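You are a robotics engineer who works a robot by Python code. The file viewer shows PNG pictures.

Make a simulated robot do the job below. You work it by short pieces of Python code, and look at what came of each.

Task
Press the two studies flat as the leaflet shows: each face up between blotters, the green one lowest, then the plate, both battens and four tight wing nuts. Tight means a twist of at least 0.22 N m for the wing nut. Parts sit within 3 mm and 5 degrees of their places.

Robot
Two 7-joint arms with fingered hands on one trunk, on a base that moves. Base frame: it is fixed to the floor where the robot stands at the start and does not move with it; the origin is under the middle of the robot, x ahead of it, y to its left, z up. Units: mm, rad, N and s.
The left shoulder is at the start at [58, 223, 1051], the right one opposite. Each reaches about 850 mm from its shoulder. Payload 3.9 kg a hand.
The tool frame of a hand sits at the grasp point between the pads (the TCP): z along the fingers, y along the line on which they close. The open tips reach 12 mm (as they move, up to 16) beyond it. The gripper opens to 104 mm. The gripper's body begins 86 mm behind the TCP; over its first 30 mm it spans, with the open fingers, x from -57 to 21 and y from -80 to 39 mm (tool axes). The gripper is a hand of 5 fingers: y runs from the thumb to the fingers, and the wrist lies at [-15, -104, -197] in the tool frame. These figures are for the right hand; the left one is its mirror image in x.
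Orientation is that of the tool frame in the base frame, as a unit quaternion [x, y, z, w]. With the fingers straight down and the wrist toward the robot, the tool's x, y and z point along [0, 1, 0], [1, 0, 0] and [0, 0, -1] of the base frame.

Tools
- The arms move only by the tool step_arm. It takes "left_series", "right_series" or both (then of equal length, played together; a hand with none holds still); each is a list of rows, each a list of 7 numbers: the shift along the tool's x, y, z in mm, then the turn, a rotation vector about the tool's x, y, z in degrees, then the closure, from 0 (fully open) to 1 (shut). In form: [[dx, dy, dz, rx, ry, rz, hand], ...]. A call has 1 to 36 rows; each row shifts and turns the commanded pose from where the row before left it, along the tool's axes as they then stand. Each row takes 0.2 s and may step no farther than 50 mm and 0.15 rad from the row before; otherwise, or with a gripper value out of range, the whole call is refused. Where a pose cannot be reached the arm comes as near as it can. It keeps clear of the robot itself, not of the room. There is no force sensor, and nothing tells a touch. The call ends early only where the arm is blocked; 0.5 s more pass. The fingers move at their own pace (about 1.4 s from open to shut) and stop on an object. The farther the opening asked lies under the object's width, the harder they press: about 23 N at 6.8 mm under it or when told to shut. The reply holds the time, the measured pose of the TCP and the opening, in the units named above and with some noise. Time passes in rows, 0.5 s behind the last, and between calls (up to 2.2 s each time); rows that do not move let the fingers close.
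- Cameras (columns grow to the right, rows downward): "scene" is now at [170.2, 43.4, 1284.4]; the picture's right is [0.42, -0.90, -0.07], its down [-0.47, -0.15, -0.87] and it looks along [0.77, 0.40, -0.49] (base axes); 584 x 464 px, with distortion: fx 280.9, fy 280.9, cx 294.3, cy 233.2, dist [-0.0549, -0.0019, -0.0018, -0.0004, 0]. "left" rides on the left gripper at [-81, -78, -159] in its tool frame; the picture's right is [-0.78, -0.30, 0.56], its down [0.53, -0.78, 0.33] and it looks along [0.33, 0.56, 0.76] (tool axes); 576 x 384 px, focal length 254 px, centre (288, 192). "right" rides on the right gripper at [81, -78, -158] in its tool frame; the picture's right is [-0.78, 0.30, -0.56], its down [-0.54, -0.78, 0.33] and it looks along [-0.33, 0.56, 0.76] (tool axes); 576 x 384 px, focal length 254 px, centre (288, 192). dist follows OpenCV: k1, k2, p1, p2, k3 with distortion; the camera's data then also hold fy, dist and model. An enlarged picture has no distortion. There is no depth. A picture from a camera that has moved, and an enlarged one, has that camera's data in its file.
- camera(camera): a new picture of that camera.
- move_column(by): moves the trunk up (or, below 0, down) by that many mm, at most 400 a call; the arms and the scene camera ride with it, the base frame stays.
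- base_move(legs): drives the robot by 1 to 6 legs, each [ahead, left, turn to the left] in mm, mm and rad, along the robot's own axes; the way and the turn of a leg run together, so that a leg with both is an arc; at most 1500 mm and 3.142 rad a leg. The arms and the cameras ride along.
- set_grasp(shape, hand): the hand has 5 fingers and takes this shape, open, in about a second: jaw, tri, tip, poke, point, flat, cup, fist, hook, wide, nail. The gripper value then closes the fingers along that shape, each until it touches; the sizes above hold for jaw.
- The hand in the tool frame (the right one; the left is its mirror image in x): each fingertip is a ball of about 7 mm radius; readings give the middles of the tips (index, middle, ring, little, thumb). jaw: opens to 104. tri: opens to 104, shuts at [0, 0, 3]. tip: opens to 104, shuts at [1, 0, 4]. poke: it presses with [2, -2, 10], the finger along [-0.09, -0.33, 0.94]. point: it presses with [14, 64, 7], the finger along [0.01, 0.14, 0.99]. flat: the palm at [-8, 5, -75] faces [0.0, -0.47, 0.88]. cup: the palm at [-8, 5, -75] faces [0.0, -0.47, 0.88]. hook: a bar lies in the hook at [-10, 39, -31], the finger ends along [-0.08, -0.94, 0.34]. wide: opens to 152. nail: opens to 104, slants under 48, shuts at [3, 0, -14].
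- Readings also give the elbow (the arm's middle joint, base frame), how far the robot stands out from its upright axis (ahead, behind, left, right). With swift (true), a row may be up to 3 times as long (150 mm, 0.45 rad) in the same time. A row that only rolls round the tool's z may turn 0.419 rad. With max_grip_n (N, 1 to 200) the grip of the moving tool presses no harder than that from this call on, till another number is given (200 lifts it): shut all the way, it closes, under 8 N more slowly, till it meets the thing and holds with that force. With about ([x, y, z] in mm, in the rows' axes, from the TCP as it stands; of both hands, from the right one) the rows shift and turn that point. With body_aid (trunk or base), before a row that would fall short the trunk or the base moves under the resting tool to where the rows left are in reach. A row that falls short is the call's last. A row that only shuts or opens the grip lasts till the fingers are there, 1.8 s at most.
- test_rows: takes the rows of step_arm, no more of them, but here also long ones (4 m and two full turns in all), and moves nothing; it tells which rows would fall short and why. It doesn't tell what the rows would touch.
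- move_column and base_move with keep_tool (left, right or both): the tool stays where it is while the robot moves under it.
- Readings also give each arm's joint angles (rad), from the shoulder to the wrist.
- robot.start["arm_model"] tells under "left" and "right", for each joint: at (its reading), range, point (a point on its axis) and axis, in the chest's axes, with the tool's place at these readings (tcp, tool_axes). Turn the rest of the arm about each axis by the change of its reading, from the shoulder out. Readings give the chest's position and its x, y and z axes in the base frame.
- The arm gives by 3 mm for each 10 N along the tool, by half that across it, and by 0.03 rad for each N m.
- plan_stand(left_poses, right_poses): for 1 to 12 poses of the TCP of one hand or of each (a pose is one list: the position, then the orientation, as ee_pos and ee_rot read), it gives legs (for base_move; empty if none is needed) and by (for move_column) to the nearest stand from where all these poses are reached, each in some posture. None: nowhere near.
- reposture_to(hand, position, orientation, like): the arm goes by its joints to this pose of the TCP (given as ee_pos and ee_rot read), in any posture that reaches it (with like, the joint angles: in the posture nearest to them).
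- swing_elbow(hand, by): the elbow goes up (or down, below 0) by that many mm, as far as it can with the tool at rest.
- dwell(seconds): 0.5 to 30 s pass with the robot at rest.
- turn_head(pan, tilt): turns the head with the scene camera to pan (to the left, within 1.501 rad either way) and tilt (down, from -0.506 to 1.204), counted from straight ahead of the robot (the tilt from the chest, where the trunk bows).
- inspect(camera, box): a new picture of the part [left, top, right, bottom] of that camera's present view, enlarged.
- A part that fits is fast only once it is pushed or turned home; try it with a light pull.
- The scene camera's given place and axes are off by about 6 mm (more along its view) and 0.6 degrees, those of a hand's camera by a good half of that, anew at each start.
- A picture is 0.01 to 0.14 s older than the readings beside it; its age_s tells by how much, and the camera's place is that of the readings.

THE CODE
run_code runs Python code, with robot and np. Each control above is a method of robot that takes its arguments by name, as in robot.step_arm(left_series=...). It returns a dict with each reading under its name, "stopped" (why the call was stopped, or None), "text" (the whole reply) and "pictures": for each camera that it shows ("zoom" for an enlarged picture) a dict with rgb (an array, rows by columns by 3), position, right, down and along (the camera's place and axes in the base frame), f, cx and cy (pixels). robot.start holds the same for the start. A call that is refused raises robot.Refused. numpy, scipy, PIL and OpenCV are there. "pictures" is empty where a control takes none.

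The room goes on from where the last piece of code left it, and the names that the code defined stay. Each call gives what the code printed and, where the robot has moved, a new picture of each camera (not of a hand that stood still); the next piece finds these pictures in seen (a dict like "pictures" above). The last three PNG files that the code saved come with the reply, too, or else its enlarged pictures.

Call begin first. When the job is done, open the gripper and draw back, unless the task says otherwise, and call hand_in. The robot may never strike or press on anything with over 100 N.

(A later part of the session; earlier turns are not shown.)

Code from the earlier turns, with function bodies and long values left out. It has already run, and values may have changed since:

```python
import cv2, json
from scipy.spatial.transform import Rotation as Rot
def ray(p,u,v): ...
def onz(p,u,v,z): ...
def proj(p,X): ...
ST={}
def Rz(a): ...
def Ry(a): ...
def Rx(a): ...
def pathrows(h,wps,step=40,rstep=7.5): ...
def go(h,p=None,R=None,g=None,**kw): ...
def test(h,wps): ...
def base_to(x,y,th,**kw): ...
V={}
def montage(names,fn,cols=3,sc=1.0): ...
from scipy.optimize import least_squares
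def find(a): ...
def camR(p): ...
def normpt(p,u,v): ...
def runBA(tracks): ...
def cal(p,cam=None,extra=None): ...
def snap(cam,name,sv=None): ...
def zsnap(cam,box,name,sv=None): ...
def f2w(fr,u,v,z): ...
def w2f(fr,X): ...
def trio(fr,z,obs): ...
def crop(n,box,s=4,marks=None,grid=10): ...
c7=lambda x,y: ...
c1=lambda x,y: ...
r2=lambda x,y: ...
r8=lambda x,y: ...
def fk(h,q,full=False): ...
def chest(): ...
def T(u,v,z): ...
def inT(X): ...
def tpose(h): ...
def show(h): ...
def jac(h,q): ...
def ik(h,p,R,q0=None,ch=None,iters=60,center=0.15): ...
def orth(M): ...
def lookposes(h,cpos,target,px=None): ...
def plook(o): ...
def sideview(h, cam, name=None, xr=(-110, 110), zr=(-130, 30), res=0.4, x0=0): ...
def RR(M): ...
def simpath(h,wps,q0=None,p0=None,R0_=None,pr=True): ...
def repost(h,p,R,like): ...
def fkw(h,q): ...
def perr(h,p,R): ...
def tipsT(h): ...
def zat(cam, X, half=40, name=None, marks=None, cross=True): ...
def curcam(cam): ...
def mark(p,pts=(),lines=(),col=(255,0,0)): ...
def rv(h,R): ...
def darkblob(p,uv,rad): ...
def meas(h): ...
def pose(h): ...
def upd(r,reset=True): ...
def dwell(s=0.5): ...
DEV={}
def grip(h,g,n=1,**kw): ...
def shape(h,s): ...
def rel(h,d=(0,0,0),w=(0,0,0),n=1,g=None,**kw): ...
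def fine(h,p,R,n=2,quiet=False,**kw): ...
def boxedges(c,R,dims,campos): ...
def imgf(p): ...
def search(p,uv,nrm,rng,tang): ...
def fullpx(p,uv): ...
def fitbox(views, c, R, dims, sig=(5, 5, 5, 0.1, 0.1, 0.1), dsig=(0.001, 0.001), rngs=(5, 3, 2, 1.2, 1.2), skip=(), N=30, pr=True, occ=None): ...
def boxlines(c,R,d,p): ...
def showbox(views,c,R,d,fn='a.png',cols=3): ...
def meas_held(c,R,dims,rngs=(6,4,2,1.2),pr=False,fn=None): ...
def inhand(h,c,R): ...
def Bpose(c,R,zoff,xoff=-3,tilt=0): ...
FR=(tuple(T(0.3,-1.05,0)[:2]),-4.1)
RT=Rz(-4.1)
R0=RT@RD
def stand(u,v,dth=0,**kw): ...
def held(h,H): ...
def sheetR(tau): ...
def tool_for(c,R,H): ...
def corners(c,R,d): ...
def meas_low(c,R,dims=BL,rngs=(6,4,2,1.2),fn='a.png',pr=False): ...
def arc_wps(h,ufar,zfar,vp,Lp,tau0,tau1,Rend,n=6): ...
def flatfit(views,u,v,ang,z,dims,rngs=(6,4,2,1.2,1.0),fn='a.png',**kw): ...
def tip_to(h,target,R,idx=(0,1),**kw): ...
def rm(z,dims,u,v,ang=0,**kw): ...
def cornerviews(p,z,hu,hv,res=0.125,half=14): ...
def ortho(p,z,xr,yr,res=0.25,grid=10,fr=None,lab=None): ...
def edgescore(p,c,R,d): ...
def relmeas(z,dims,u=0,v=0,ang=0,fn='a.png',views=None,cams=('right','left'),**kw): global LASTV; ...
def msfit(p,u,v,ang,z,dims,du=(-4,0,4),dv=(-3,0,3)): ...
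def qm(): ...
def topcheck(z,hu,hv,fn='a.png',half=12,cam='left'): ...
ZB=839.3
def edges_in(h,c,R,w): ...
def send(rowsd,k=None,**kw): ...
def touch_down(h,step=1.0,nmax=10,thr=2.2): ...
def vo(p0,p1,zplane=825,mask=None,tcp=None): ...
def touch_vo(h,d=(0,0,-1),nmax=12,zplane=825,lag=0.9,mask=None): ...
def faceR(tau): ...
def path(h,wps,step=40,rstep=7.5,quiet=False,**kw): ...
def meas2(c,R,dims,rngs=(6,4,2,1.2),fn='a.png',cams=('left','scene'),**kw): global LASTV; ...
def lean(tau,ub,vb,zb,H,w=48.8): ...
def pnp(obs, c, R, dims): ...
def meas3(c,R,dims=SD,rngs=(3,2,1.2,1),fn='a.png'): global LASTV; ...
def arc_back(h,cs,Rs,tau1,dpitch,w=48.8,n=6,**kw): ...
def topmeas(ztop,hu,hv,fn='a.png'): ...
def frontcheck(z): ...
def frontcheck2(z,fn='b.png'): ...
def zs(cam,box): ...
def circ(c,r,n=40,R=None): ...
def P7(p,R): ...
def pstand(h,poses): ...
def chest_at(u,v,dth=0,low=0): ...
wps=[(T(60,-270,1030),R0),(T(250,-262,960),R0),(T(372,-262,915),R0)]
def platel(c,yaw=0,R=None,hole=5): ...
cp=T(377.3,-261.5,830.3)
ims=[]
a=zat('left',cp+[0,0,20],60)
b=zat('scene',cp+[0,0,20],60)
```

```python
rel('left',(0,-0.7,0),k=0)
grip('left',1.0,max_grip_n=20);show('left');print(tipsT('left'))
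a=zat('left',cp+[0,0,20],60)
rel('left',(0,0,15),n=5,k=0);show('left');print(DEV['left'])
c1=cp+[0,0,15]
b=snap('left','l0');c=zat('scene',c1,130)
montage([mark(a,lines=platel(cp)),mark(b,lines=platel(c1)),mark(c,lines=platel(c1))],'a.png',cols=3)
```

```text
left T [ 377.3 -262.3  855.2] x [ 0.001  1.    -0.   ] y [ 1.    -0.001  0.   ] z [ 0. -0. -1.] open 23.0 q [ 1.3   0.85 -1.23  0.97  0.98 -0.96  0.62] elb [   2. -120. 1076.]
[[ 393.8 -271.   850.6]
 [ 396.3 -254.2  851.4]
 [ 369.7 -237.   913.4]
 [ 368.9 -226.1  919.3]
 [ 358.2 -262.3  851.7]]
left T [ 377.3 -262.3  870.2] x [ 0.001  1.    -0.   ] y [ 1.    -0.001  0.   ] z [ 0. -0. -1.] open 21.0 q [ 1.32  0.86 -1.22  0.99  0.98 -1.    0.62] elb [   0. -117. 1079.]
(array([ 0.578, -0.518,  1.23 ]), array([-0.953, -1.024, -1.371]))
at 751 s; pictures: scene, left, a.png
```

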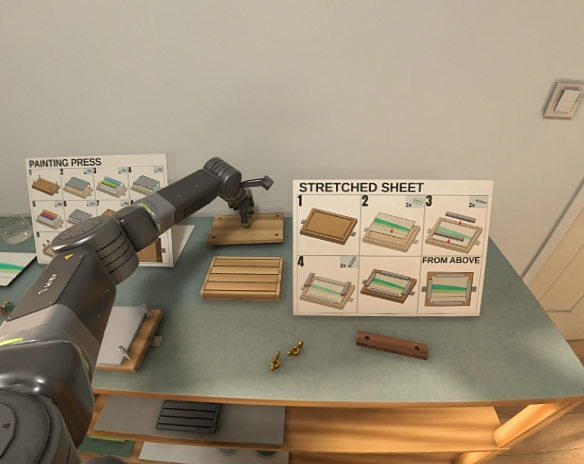

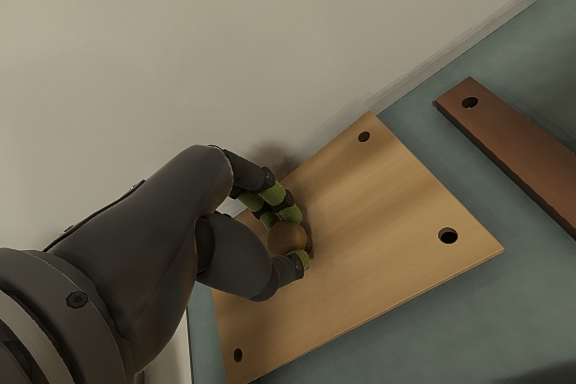

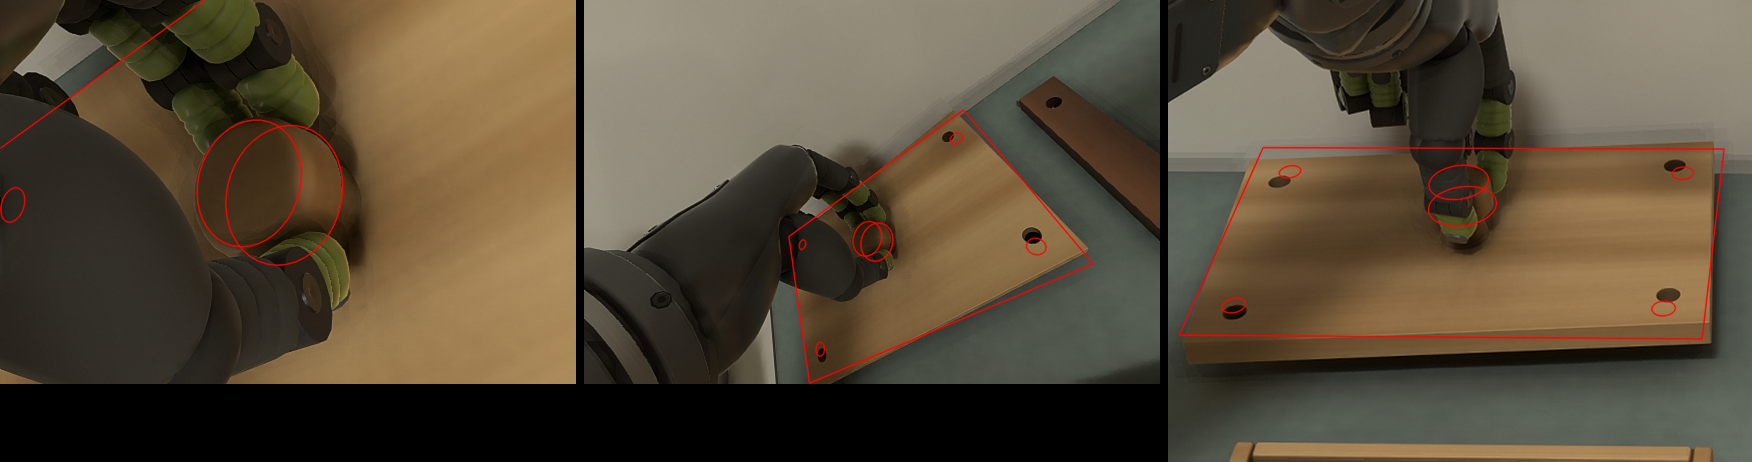

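```python
HP=np.array([[50.1,93.25,0],[50.1,-93.25,0],[-50.1,93.25,0],[-50.1,-93.25,0]])
def holefit(views,c,R,holes,rad=5.1,rngs=(3,1.5,1.0),sig=(6,6,6,.15,.15,.15),pr=True,N=24,skip=()):
    # fits the rims of holes (dark inside) ; views: list of (pic,[hole ids])
    x=np.zeros(6);sg=np.array(sig);a=np.linspace(0,2*np.pi,N,endpoint=False);E=np.stack([np.cos(a),np.sin(a),0*a],1)
    def st(x): return c+R@x[:3],R@Rot.from_rotvec(x[3:]).as_matrix()
    for rm in rngs:
        c1,R1=st(x);obs=[]
        for vi,(p,ids) in enumerate(views):
            g=cv2.GaussianBlur(cv2.cvtColor(p['rgb'],cv2.COLOR_RGB2GRAY).astype(np.float32),(0,0),0.8)
            for i in ids:
                ts=np.arange(-rm-.3,rm+.31,0.05);L=holes[i]+E[:,None,:]*(rad+ts)[None,:,None]
                uv=proj(p,(L.reshape(-1,3))@R1.T+c1).reshape(N,len(ts),2).astype(np.float32)
                ok=(uv[...,0].min(1)>2)&(uv[...,0].max(1)<g.shape[1]-3)&(uv[...,1].min(1)>2)&(uv[...,1].max(1)<g.shape[0]-3)
                I=np.log(cv2.remap(g,uv[...,0],uv[...,1],cv2.INTER_LINEAR)+25);d=I[:,6:]-I[:,:-6];j=d.argmax(1);ok&=(d.max(1)>0.03)&(j>0)&(j<d.shape[1]-1)
                if ok.sum()>5: obs.append((p,i,uv[np.arange(N),j+3][ok],vi))
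        def res(x,full=False):
            c1,R1=st(x);r=[]
            for p,i,m,vi in obs:
                rr=[]
                for u,v in m:
                    o,d=ray(p,u,v);t=((c1-o)@R1[:,2])/(d@R1[:,2]);rr.append(np.linalg.norm((o+t*d-c1)@R1-holes[i])-rad)
                r.append(np.array(rr))
            if full: return r
            e=np.concatenate(r)/(0.1*rm+0.1);return np.r_[np.sign(e)*np.sqrt(np.log1p(e*e))*.7,x/sg]
        x=least_squares(res,x,x_scale=[1,1,1,.01,.01,.01],max_nfev=15).x
    c1,R1=st(x)
    if pr: print('c',inT(c1).round(2),'rot(T) deg',np.degrees(Rot.from_matrix(RT.T@R1).as_rotvec()).round(2),'res',[(o[3],o[1],len(r),round(float(np.median(np.abs(r))),2)) for o,r in zip(obs,res(x,True))])
    return c1,R1
def holeviews(cam,c,R,holes,ids,half=22): return [(zat(cam,c+R@holes[i],half),[i]) for i in ids]
def showholes(vs,c,R,holes,fn='a.png',rad=5.1,extra=(),cols=4,sc=0.6):
    montage([mark(p,lines=[circ(c+R@holes[i],rad,R=R) for i in ids]+list(extra)) for p,ids in vs],fn,cols=cols,sc=sc)
l=V['l0']
def pnph(obs,c,R,holes):
    def res(x):
        Rr=R@Rot.from_rotvec(x[3:]).as_matrix()
        return np.concatenate([(proj(p,c+x[:3]+Rr@holes[i])-np.array(uv)) for p,i,uv in obs]+[x[:3]/20,x[3:]/.3])
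    r=least_squares(res,np.zeros(6));return c+r.x[:3],R@Rot.from_rotvec(r.x[3:]).as_matrix()
cpl,Rpl=pnph([(l,1,(363.5,136.5)),(l,3,(447.5,235.5)),(l,2,(238,355.5))],c1,RT,HP)
vs=holeviews('left',cpl,Rpl,HP,[1,2,3]);cpl,Rpl=holefit(vs,cpl,Rpl,HP)
dwell(3)
vs=holeviews('left',cpl,Rpl,HP,[1,2,3]);cpl,Rpl=holefit(vs,cpl,Rpl,HP);print(ST['left_opening'],tipsT('left'))
v2=holeviews('scene',cpl,Rpl,HP,[0,1,2,3],30)
showholes(vs+v2,cpl,Rpl,HP)
```

```text
c [ 377.5  -260.11  845.24] rot(T) deg [-0.91  1.8   3.42] res [(0, 1, 24, 0.11), (1, 2, 24, 0.09), (2, 3, 23, 0.09)]
c [ 377.25 -260.2   844.5 ] rot(T) deg [-1.15  1.61  2.07] res [(0, 1, 24, 0.1), (1, 2, 24, 0.1), (2, 3, 23, 0.1)]
20.3 [[ 392.5 -271.4  867.1]
 [ 396.4 -253.5  865.7]
 [ 373.3 -237.   934.5]
 [ 371.2 -225.2  940.7]
 [ 359.4 -262.4  866.3]]
at 754 s; pictures: scene, a.png
```

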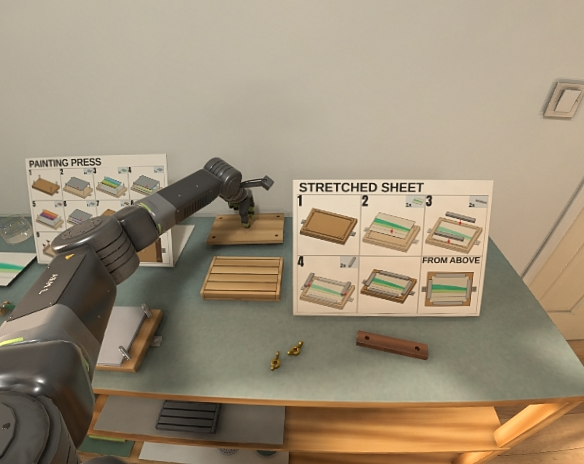

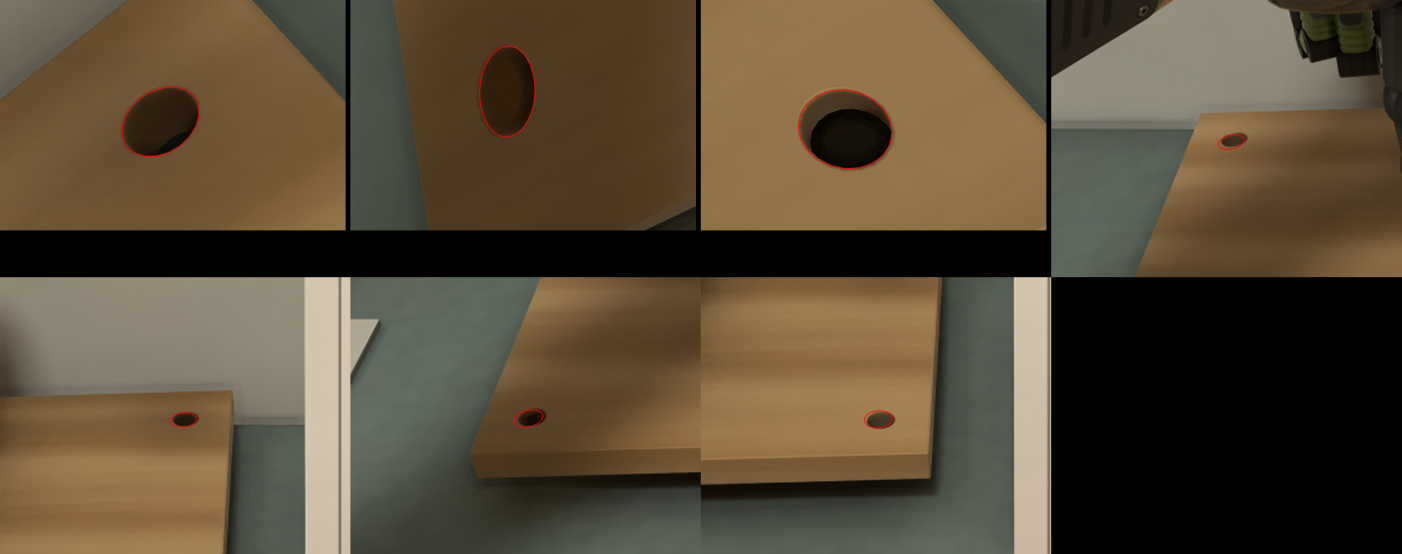

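```python
for i in range(4):
    dwell(2)
    vs=holeviews('left',cpl,Rpl,HP,[1,2,3]);cpl,Rpl=holefit(vs,cpl,Rpl,HP,rngs=(4,2,1));print(ST['time_s'],ST['left_opening'],np.array(ST['left_fingertips'])[[0,1,4]].tolist())
a=zat('left',cpl+[0,0,20],45);b=zat('scene',cpl+[0,0,20],45)
montage([a['rgb'],b['rgb']],'a.png',cols=2)
```

```text
c [ 377.21 -260.36  844.65] rot(T) deg [-0.04  1.26  4.39] res [(0, 1, 24, 0.1), (1, 2, 24, 0.11), (2, 3, 24, 0.11)]
756.3 20.4 [[-8.4, 16.4, 2.4], [7.2, 17.7, 3.6], [-2.7, -18.3, 4.0]]
c [ 377.29 -260.11  844.59] rot(T) deg [0.38 0.3  4.23] res [(0, 1, 24, 0.11), (1, 2, 24, 0.11), (2, 3, 23, 0.1)]
758.3 19.7 [[-9.0, 15.1, 2.7], [7.2, 17.7, 3.6], [-1.1, -18.7, 3.2]]
c [ 377.38 -259.82  844.66] rot(T) deg [0.61 0.34 2.94] res [(0, 1, 24, 0.11), (1, 2, 24, 0.1), (2, 3, 22, 0.09)]
760.3 19.7 [[-9.0, 15.1, 2.7], [7.2, 17.7, 3.6], [-1.1, -18.7, 3.2]]
c [ 377.37 -259.82  844.66] rot(T) deg [0.5  0.45 2.91] res [(0, 1, 24, 0.11), (1, 2, 24, 0.11), (2, 3, 23, 0.1)]
762.3 19.7 [[-9.0, 15.1, 2.7], [7.2, 17.7, 3.6], [-1.1, -18.7, 3.2]]
at 762 s; pictures: scene, a.png
```

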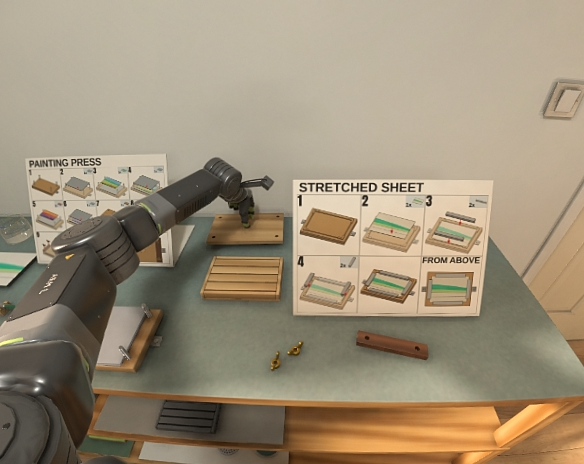

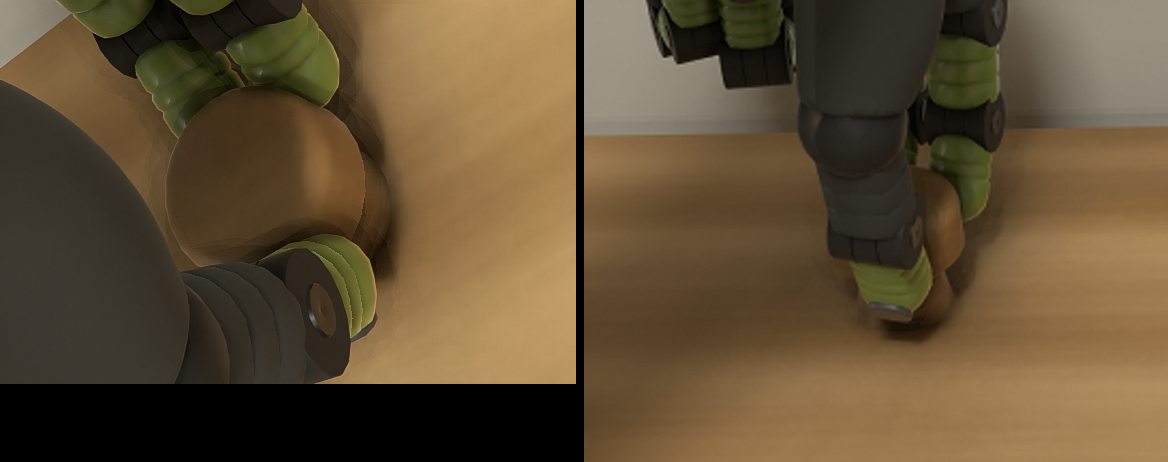

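```python
HPL=inhand('left',cpl,Rpl)
Rc=RR(Rz(-2.9))
path('left',[(T(372,-258,900),Rc),(T(360,-252,950),Rc)],step=10)
path('left',[(T(200,-245,960),Rc),(T(90,-230,960),Rc)],step=18)
cpl,Rpl=held('left',HPL)
vs=holeviews('left',cpl,Rpl,HP,[1,2,3],30);cpl,Rpl=holefit(vs,cpl,Rpl,HP,rngs=(6,4,2,1));print(inT(held('left',HPL)[0]),ST['left_opening'])
showholes(vs,cpl,Rpl,HP)
```

```text
left T [ 361.9 -252.4  951.1] x [ 0.047  0.999 -0.002] y [ 0.999 -0.047  0.   ] z [ 0.    -0.002 -1.   ] open 19.9 q [ 1.44  0.95 -1.2   1.13  1.05 -1.14  0.56] elb [  -7.  -94. 1113.]
left T [  89.1 -230.4  959.8] x [0.05  0.999 0.003] y [ 0.999 -0.05  -0.001] z [-0.001  0.003 -1.   ] open 20.4 q [ 1.3   1.62 -1.19  2.34  1.03 -1.31  1.15] elb [-161.   57. 1149.]
c [  88.85 -228.09  933.7 ] rot(T) deg [0.37 0.65 0.8 ] res [(0, 1, 24, 0.04), (1, 2, 24, 0.07), (2, 3, 24, 0.04)]
[  89.284 -227.874  934.29 ] 20.4
at 769 s; pictures: scene, left, a.png
```

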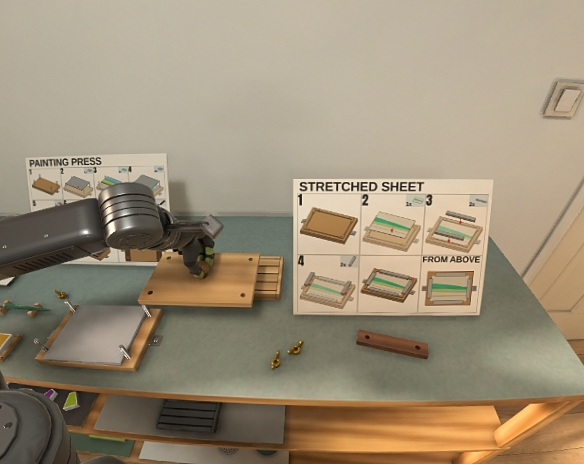

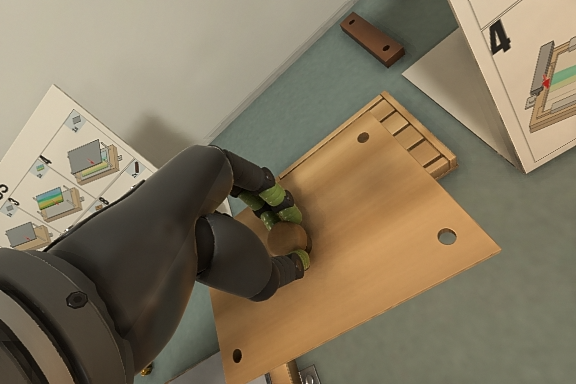

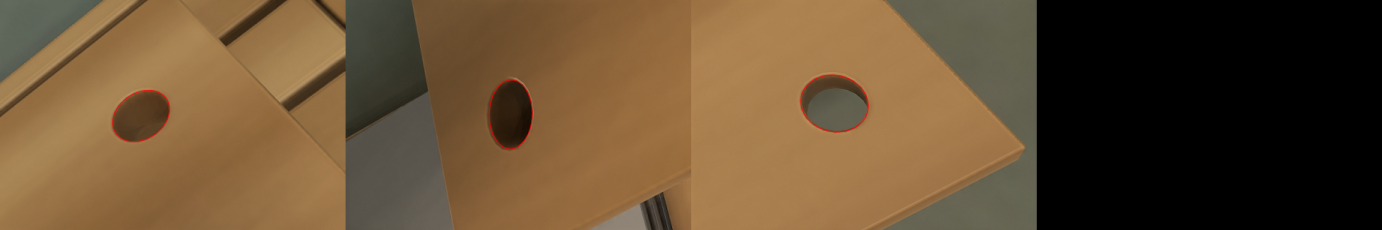

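```python
go('left',T(40,-230,965),Rc,step=15) if False else None
upd(robot.base_move(legs=[[0.,0.,float(np.radians(24))]],keep_tool='left'));show('left');show('right')
stand(-435,-200,0);show('left');show('right')
upd(robot.turn_head(pan=0.35,tilt=0.8),False)
cpl,Rpl=held('left',HPL)
vs=holeviews('left',cpl,Rpl,HP,[1,2,3],30);cpl,Rpl=holefit(vs,cpl,Rpl,HP,rngs=(6,4,2,1));print(inT(held('left',HPL)[0]),ST['left_opening'])
showholes(vs,cpl,Rpl,HP)
```

```text
left T [  89.8 -235.2  959.1] x [ 0.06   0.998 -0.002] y [ 0.998 -0.06  -0.001] z [-0.001 -0.001 -1.   ] open 20.4 q [ 1.4   0.93 -1.25  2.02  0.97 -1.4   1.  ] elb [-176.   35. 1103.]
right T [ -57.2 -776.1  982.5] x [-0.004  1.     0.007] y [ 0.365 -0.005  0.931] z [ 0.931  0.006 -0.365] open 92.0 q [-0.82  0.61  0.38  2.46 -1.68 -0.35  2.32] elb [-576. -854.  962.]
base [672.0, 435.6, -0.068] chest [659.3, 434.8, 1146.8]
T stand [-432.5 -192.7    0. ]
left T [ 68.5   8.8 959. ] x [ 0.063  0.998 -0.002] y [ 0.998 -0.063 -0.001] z [-0.001 -0.001 -1.   ] open 20.4 q [ 1.4   0.93 -1.25  2.02  0.97 -1.4   1.  ] elb [-199.  275. 1104.]
right T [ -80.4 -531.7  982.1] x [-0.003  1.     0.007] y [ 0.364 -0.006  0.931] z [ 0.931  0.005 -0.364] open 92.0 q [-0.82  0.61  0.38  2.46 -1.68 -0.35  2.32] elb [-598. -611.  963.]
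c [ 67.81  11.4  934.62] rot(T) deg [0.09 0.75 0.04] res [(0, 1, 24, 0.06), (1, 2, 24, 0.09), (2, 3, 23, 0.05)]
[ 68.747  11.208 933.489] 20.4
at 776 s; pictures: scene, right, left, a.png
```

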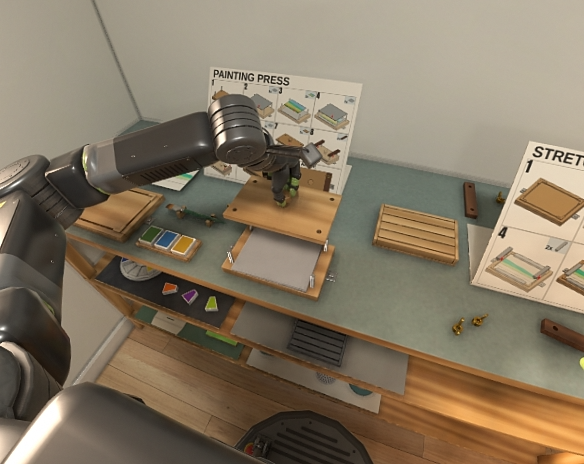

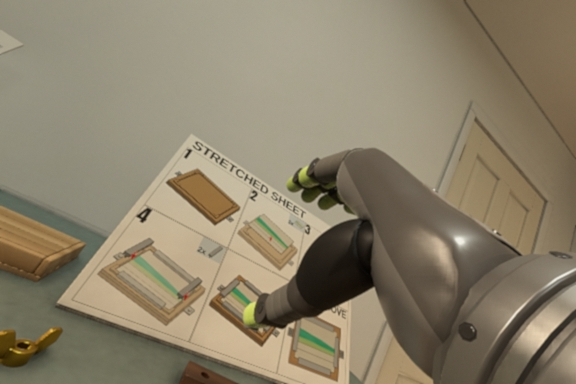

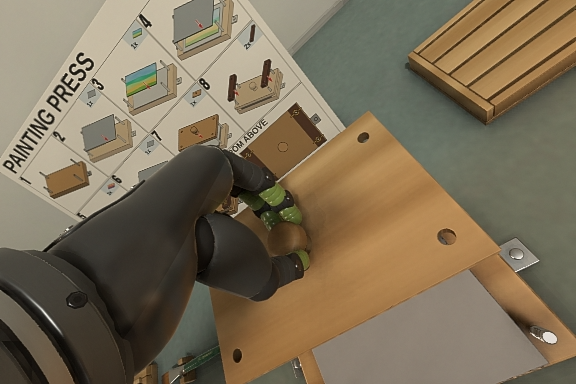

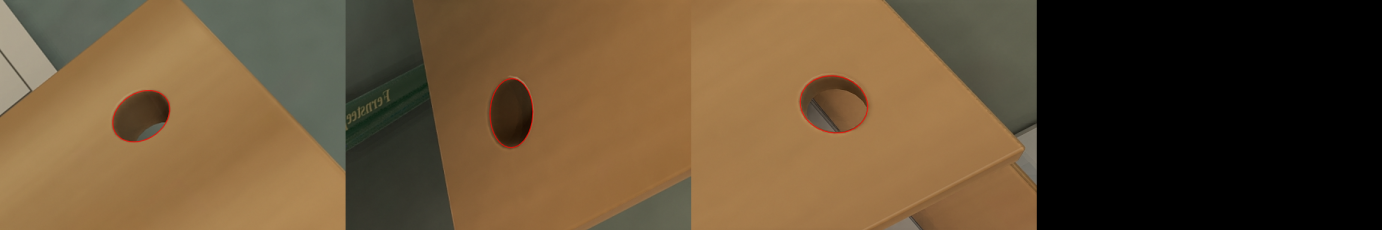

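```python
HPL=inhand('left',cpl,Rpl)
p,Rh=tool_for(T(35,0,899),RT,HPL)
go('left',p,Rh,step=10,rstep=2)
cpl,Rpl=held('left',HPL)
vs=holeviews('left',cpl,Rpl,HP,[1,2,3],25);cpl,Rpl=holefit(vs,cpl,Rpl,HP,rngs=(4,2,1));HPL=inhand('left',cpl,Rpl)
ZS=882
def studl(i,zs=None,z0=ZB):
    zs=ZS if zs is None else zs
    u,v,_=HP[i];return [circ(T(u,v,zs),2.9),circ(T(u,v,zs-1.3),4),circ(T(u,v,z0),4)]
sv=[zat('left',T(*HP[i][:2],870),25) for i in(2,3)]+[zat('scene',T(*HP[i][:2],865),30) for i in(2,3)]
montage([mark(q,lines=studl(i)) for q,i in zip(sv,(2,3,2,3))],'a.png',cols=2)
```

```text
left T [ 35.7  -2.8 923.3] x [ 0.063  0.998 -0.003] y [ 0.998 -0.063  0.012] z [ 0.012 -0.003 -1.   ] open 20.4 q [ 1.31  0.96 -1.28  2.15  0.85 -1.38  1.12] elb [-207.  283. 1087.]
c [ 36.24  -0.58 896.52] rot(T) deg [ 0.35 -0.63  0.29] res [(0, 1, 24, 0.08), (1, 2, 24, 0.1), (2, 3, 23, 0.07)]
at 778 s; pictures: scene, left, a.png
```

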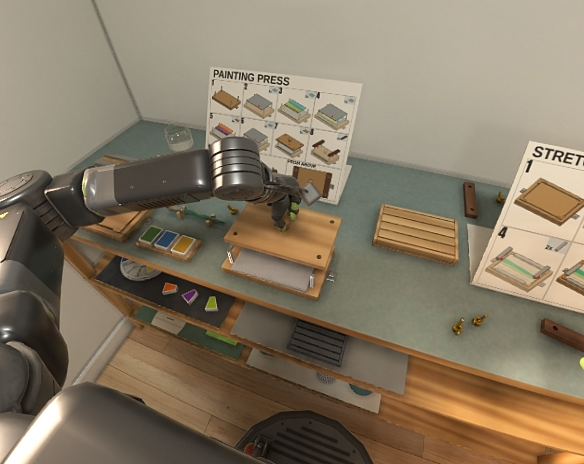

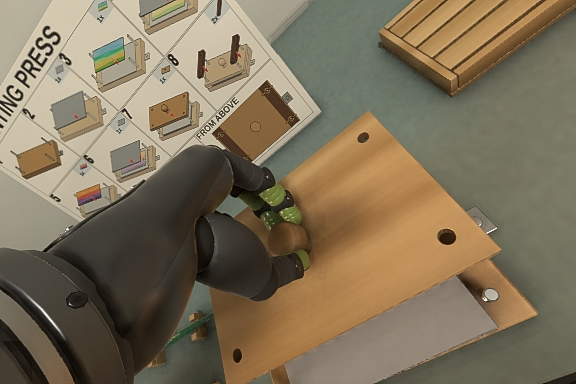

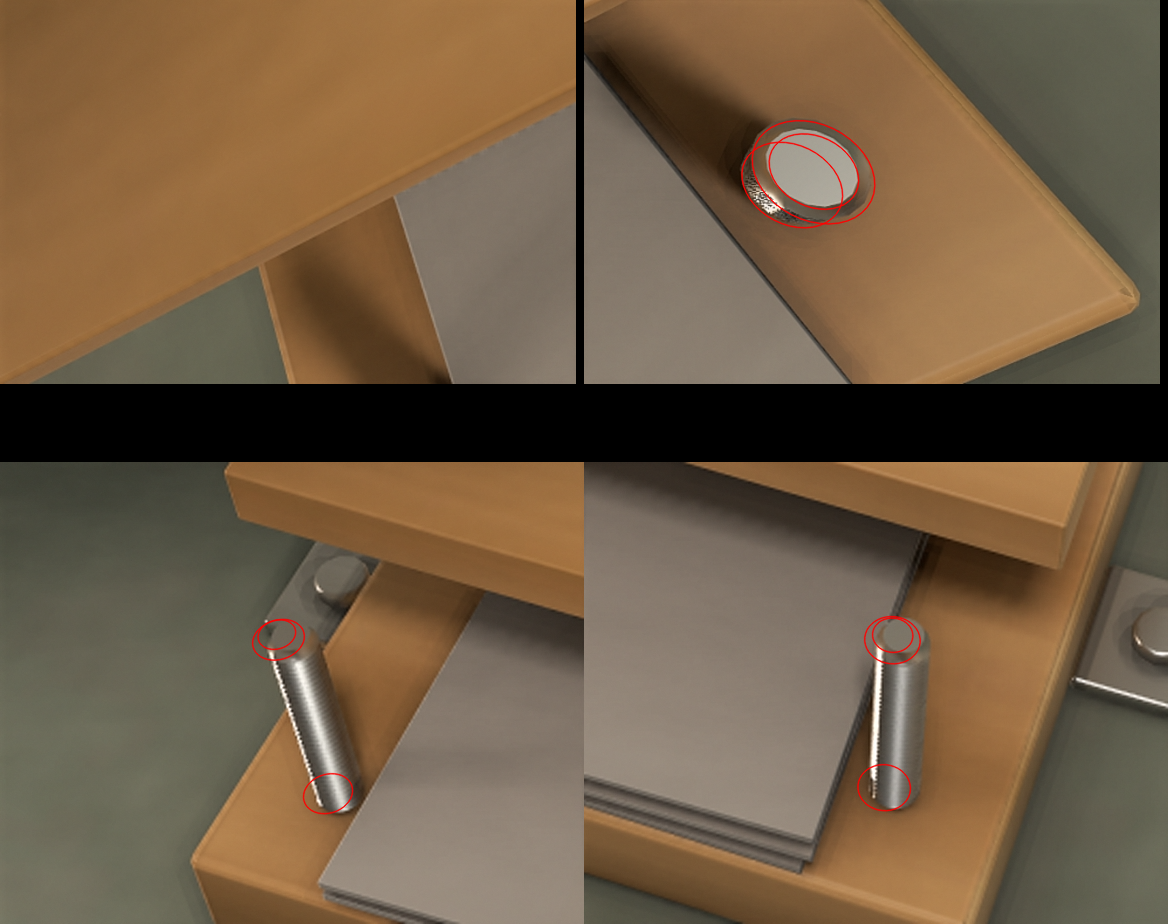

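```python
print(inT(onz(sv[1],812-584,168,ZS)))
p,Rh=tool_for(T(0,0,898),RT,HPL)
go('left',p,Rh,step=8,rstep=2,k=0)
cpl,Rpl=held('left',HPL)
vs=holeviews('left',cpl,Rpl,HP,[1,2,3],22);cpl,Rpl=holefit(vs,cpl,Rpl,HP,rngs=(2,1))
s2=[zat('scene',T(*HP[i][:2],880),30) for i in(2,3)]
montage([mark(q,lines=studl(i[0])[:2]+[circ(cpl+Rpl@HP[i[0]],5.1,R=Rpl),circ(cpl+Rpl@(HP[i[0]]-[0,0,11]),5.1,R=Rpl)]) for q,i in vs]+[vs[2][0]['rgb']]+[mark(q,lines=studl(i)[:2]+[circ(cpl+Rpl@HP[i],5.1,R=Rpl)]) for q,i in zip(s2,(2,3))],'a.png',cols=3)
```

```text
[-49.905 -93.335 882.   ]
left T [ -0.2  -2.1 924.8] x [ 0.068  0.998 -0.009] y [ 0.998 -0.068  0.002] z [ 0.001 -0.009 -1.   ] open 20.4 q [ 1.29  1.02 -1.27  2.27  0.85 -1.42  1.17] elb [-226.  296. 1090.]
c [  0.17  -0.49 898.  ] rot(T) deg [ 0.   -0.28 -0.17] res [(0, 1, 24, 0.07), (1, 2, 24, 0.11), (2, 3, 23, 0.07)]
at 779 s; pictures: scene, left, a.png
```

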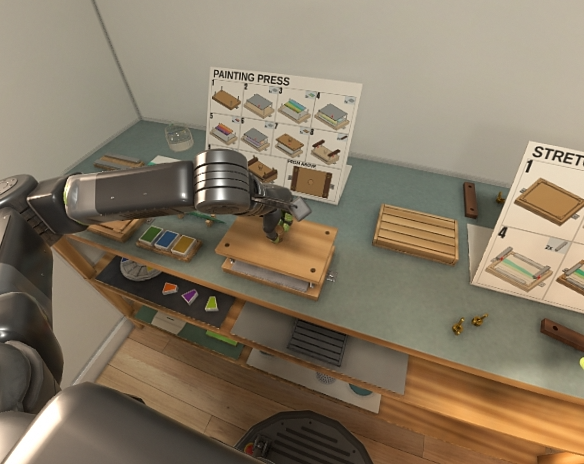

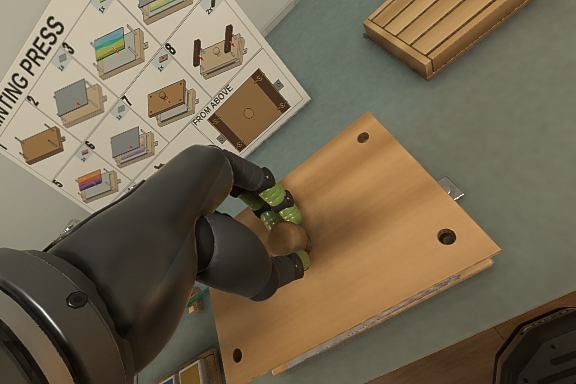

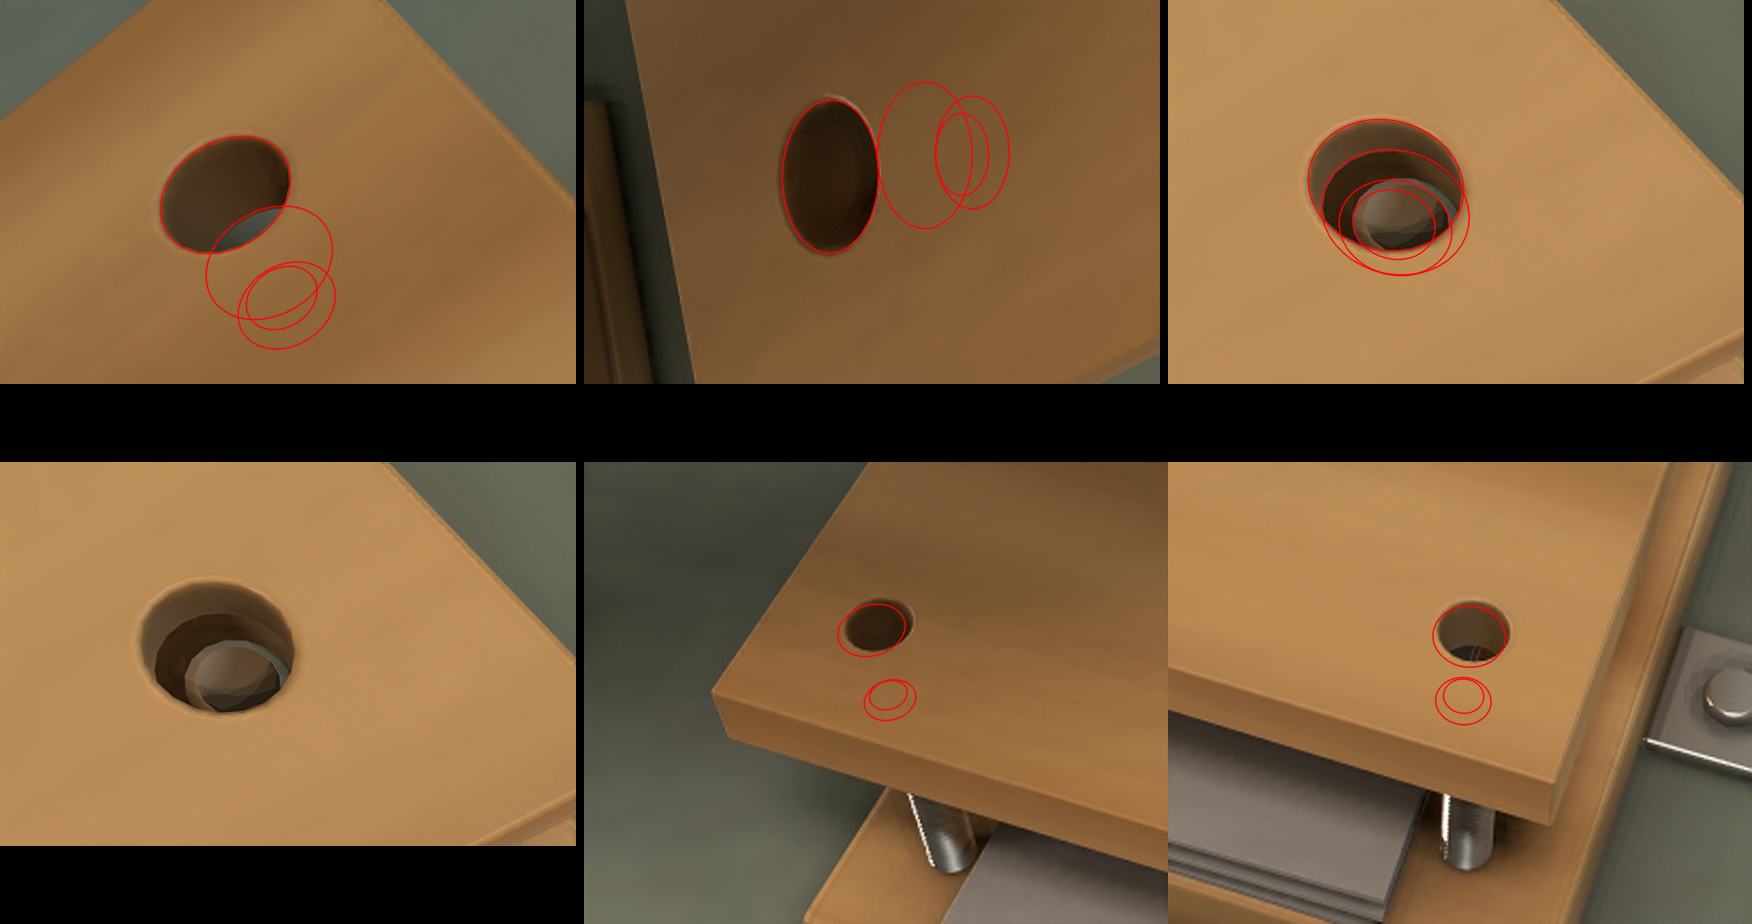

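```python
def plate_now(pr=True):
    global cpl,Rpl
    c0,R0_=held('left',HPL)
    vs=holeviews('left',c0,R0_,HP,[1,2,3],22);cpl,Rpl=holefit(vs,c0,R0_,HP,rngs=(2.5,1.5,1),pr=False)
    H=inhand('left',cpl,Rpl)
    if pr: print('tcp z %.1f'%tpose('left')[0][2],'in hand d',(H[0]-HPL[0]).round(2),'rot',np.degrees(Rot.from_matrix(HPL[1].T@H[1]).as_rotvec()).round(2),'DEV',DEV['left'][0].round(1))
    return vs
HPL=inhand('left',cpl,Rpl)
rel('left',(0,-0.3,-4),n=2,k=0);plate_now()
for i in range(3):
    rel('left',(0,0,-2),n=1,k=0);vs=plate_now()
s2=[zat('scene',T(*HP[i][:2],880),30) for i in(2,3)]
montage([q['rgb'] for q,i in vs]+[q['rgb'] for q in s2],'a.png',cols=3)
```

```text
Traceback (most recent call last):
  File "code159", line 9, in <module>
    rel('left',(0,-0.3,-4),n=2,k=0);plate_now()
                                    ~~~~~~~~~^^
  File "code159", line 4, in plate_now
    vs=holeviews('left',c0,R0_,HP,[1,2,3],22);cpl,Rpl=holefit(vs,c0,R0_,HP,rngs=(2.5,1.5,1),pr=False)
                                                      ~~~~~~~^^^^^^^^^^^^^^^^^^^^^^^^^^^^^^^^^^^^^^^^
  File "code153", line 25, in holefit
    x=least_squares(res,x,x_scale=[1,1,1,.01,.01,.01],max_nfev=15).x
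      ~~~~~~~~~~~~~^^^^^^^^^^^^^^^^^^^^^^^^^^^^^^^^^^^^^^^^^^^^^^^
  File "code153", line 24, in res
    e=np.concatenate(r)/(0.1*rm+0.1);return np.r_[np.sign(e)*np.sqrt(np.log1p(e*e))*.7,x/sg]
      ~~~~~~~~~~~~~~^^^
ValueError: need at least one array to concatenate
at 780 s; pictures: scene, left, 1402_zoom.png, 1403_zoom.png, 1404_zoom.png
```

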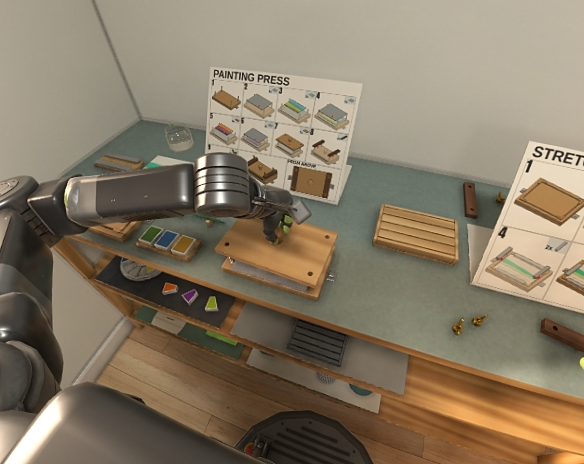

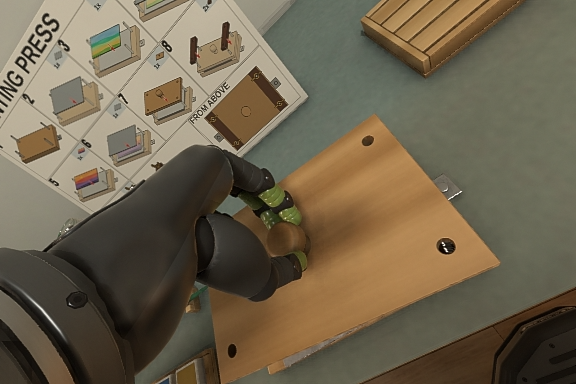

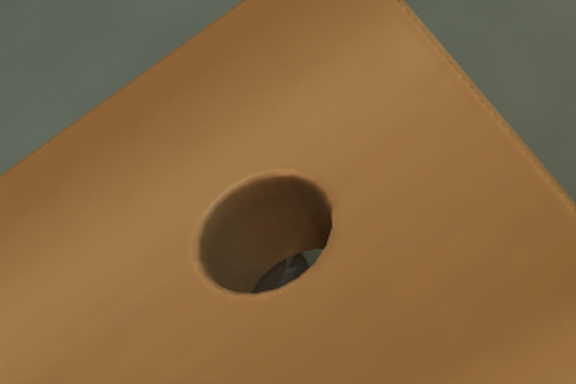

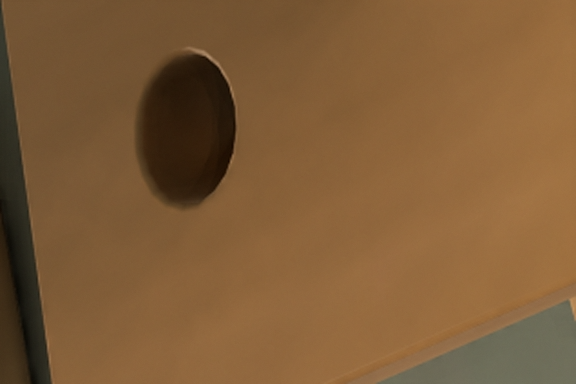

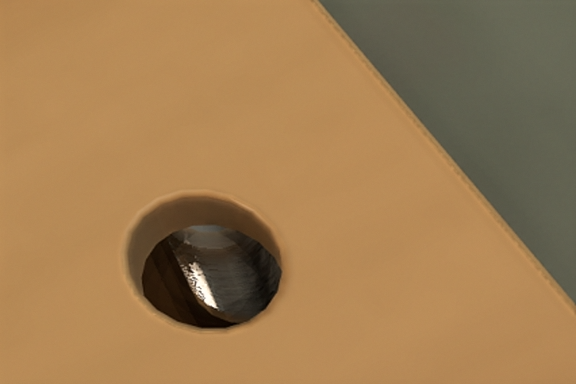

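```python
def rough_plate():
    l=snap('left','l0');c0,R0_=held('left',HPL);obs=[]
    for i in(1,2,3):
        u,v=proj(l,c0+R0_@HP[i]);u,v,r=darkblob(l,(u,v),20);u,v,r=darkblob(l,(u,v),12);obs.append((l,i,(u,v)))
    return pnph(obs,c0,R0_,HP)
def plate_now(pr=True):
    global cpl,Rpl
    c0,R0_=rough_plate()
    vs=holeviews('left',c0,R0_,HP,[1,2,3],22);cpl,Rpl=holefit(vs,c0,R0_,HP,rngs=(2.5,1.5,1),pr=pr)
    H=inhand('left',cpl,Rpl)
    if pr: print('  tcp z %.1f'%tpose('left')[0][2],'in hand d',(H[0]-HPL[0]).round(2),'rot',np.degrees(Rot.from_matrix(HPL[1].T@H[1]).as_rotvec()).round(2),'DEV',DEV['left'][0].round(1),ST['left_opening'],np.array(ST['left_fingertips'])[[0,1,4]].tolist())
    return vs
vs=plate_now()
for i in range(3):
    dwell(1.0);vs=plate_now()
showholes(vs,cpl,Rpl,HP)
```

```text
c [ -1.57  -0.22 906.35] rot(T) deg [ 7.43  0.46 -3.14] res [(0, 1, 24, 0.14), (1, 2, 19, 0.39), (2, 3, 24, 0.04)]
  tcp z 920.8 in hand d [  0.33  -1.76 -12.35] rot [ 7.42  0.75 -2.99] DEV [-1.2 -2.1 -1.1] 20.1 [[-8.3, 15.1, 4.3], [9.8, 19.3, 3.2], [1.1, -16.6, 3.2]]
c [ -1.66  -0.32 906.91] rot(T) deg [ 7.65  0.61 -1.81] res [(0, 1, 24, 0.14), (1, 2, 18, 0.25), (2, 3, 23, 0.03)]
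  tcp z 920.8 in hand d [  0.22  -1.84 -12.92] rot [ 7.64  0.9  -1.66] DEV [-1.2 -2.1 -1.1] 20.1 [[-8.3, 15.1, 4.3], [9.8, 19.3, 3.2], [1.1, -16.6, 3.2]]
c [ -1.48  -0.49 906.86] rot(T) deg [ 7.9   0.41 -1.62] res [(0, 1, 24, 0.16), (1, 2, 20, 0.41), (2, 3, 24, 0.06)]
  tcp z 920.8 in hand d [  0.07  -1.64 -12.86] rot [ 7.89  0.7  -1.47] DEV [-1.2 -2.1 -1.1] 20.1 [[-8.3, 15.1, 4.3], [9.8, 19.3, 3.2], [-0.1, -17.0, 3.3]]
c [ -1.5   -0.57 906.88] rot(T) deg [ 8.19  0.06 -1.54] res [(0, 1, 24, 0.15), (1, 2, 19, 0.27), (2, 3, 24, 0.06)]
  tcp z 920.8 in hand d [ -0.01  -1.66 -12.88] rot [ 8.18  0.35 -1.39] DEV [-1.2 -2.1 -1.1] 20.1 [[-8.3, 15.1, 4.3], [9.8, 19.3, 3.2], [-0.1, -17.0, 3.3]]
at 783 s; pictures: scene, a.png
```

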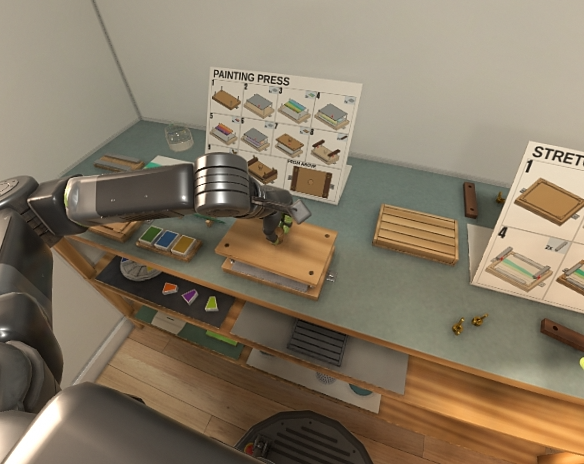

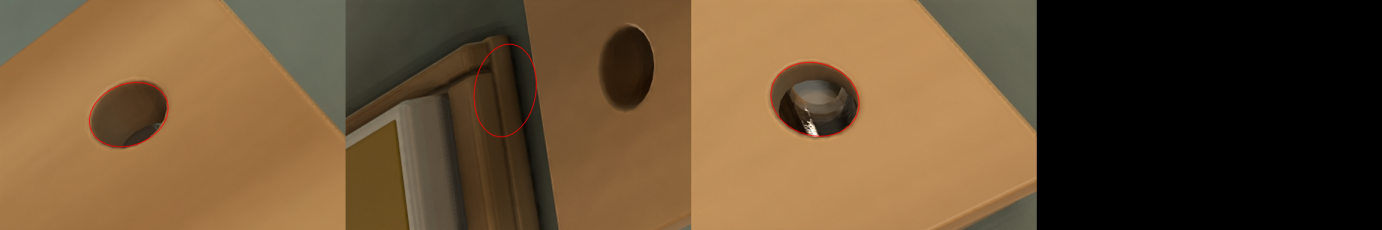

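```python
def pnph(obs,c,R,holes,sig=(20,20,20,.3,.3,.3)):
    def res(x):
        Rr=R@Rot.from_rotvec(x[3:]).as_matrix()
        return np.concatenate([(proj(p,c+x[:3]+Rr@holes[i])-np.array(uv)) for p,i,uv in obs]+[x/np.array(sig)])
    r=least_squares(res,np.zeros(6));return c+r.x[:3],R@Rot.from_rotvec(r.x[3:]).as_matrix()
def rough_plate():
    l=snap('left','l0');c0,R0_=held('left',HPL);obs=[]
    for i in(1,3):
        u,v=proj(l,c0+R0_@HP[i]);u,v,r=darkblob(l,(u,v),18);u,v,r=darkblob(l,(u,v),13);obs.append((l,i,(u,v)))
    c0,R0_=pnph(obs,c0,R0_,HP,(2,2,1,.015,.015,.1))
    u,v,r=darkblob(l,proj(l,c0+R0_@HP[2]),10);obs.append((l,2,(u,v)))
    return pnph(obs,c0,R0_,HP,(3,3,3,.04,.04,.1))
vs=plate_now()
for i in range(2):
    dwell(1.0);vs=plate_now()
showholes(vs,cpl,Rpl,HP)
```

```text
c [ -1.4    0.35 894.66] rot(T) deg [ 0.87 -0.06 -1.54] res [(0, 1, 24, 0.09), (1, 2, 24, 0.11), (2, 3, 23, 0.05)]
  tcp z 920.8 in hand d [ 1.03 -1.64 -0.67] rot [ 0.86  0.22 -1.37] DEV [-1.2 -2.1 -1.1] 20.1 [[-8.3, 15.1, 4.3], [9.8, 19.3, 3.2], [-0.1, -17.0, 3.3]]
c [ -1.6    0.08 894.72] rot(T) deg [ 0.62  0.21 -0.76] res [(0, 1, 24, 0.09), (1, 2, 24, 0.09), (2, 3, 23, 0.07)]
  tcp z 920.8 in hand d [ 0.74 -1.82 -0.72] rot [ 0.62  0.49 -0.59] DEV [-1.2 -2.1 -1.1] 20.1 [[-8.3, 15.1, 4.3], [9.8, 19.3, 3.2], [-0.1, -17.0, 3.3]]
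c [ -1.56   0.06 894.71] rot(T) deg [ 0.73  0.07 -0.74] res [(0, 1, 24, 0.09), (1, 2, 24, 0.1), (2, 3, 23, 0.06)]
  tcp z 920.8 in hand d [ 0.73 -1.78 -0.72] rot [ 0.72  0.35 -0.57] DEV [-1.2 -2.1 -1.1] 20.1 [[-8.3, 15.1, 4.3], [9.8, 19.3, 3.2], [-0.1, -17.0, 3.3]]
at 785 s; pictures: scene, a.png
```

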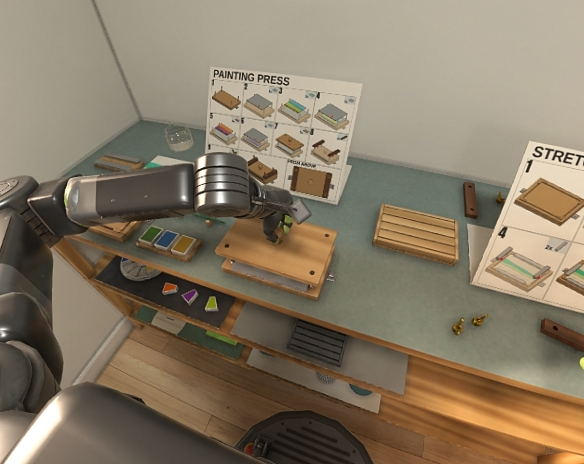

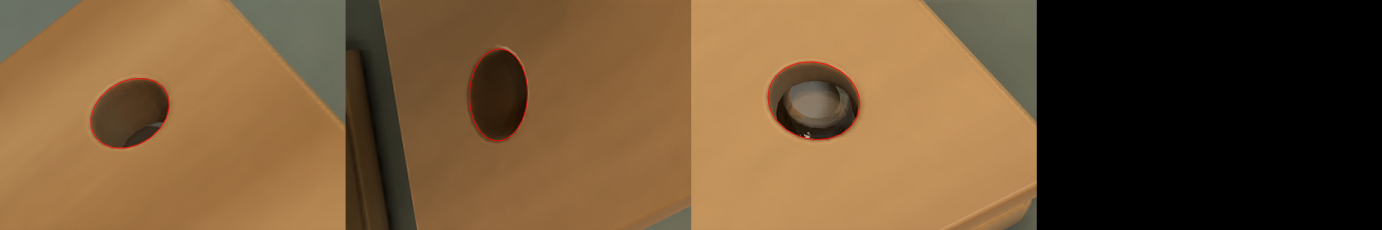

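```python
HPL=inhand('left',cpl,Rpl)
rel('left',(1.5,-0.5,0),(-0.3,0,0.7),n=3,k=0)
vs=plate_now()
montage([mark(q,lines=studl(i[0])[:2]+[circ(cpl+Rpl@(HP[i[0]]-[0,0,11]),5.1,R=Rpl)]) for q,i in vs]+[q['rgb'] for q,i in vs],'a.png',cols=3)
```

```text
c [  1.22   0.92 895.39] rot(T) deg [ 0.54  0.44 -0.25] res [(0, 1, 24, 0.09), (1, 2, 24, 0.12), (2, 3, 23, 0.07)]
  tcp z 920.8 in hand d [ 1.57  1.22 -0.71] rot [ 0.11  0.37 -0.21] DEV [0.1 0.  0.4] 20.1 [[-8.3, 15.1, 4.3], [9.8, 19.3, 3.2], [-0.1, -17.0, 3.3]]
at 786 s; pictures: scene, a.png
```

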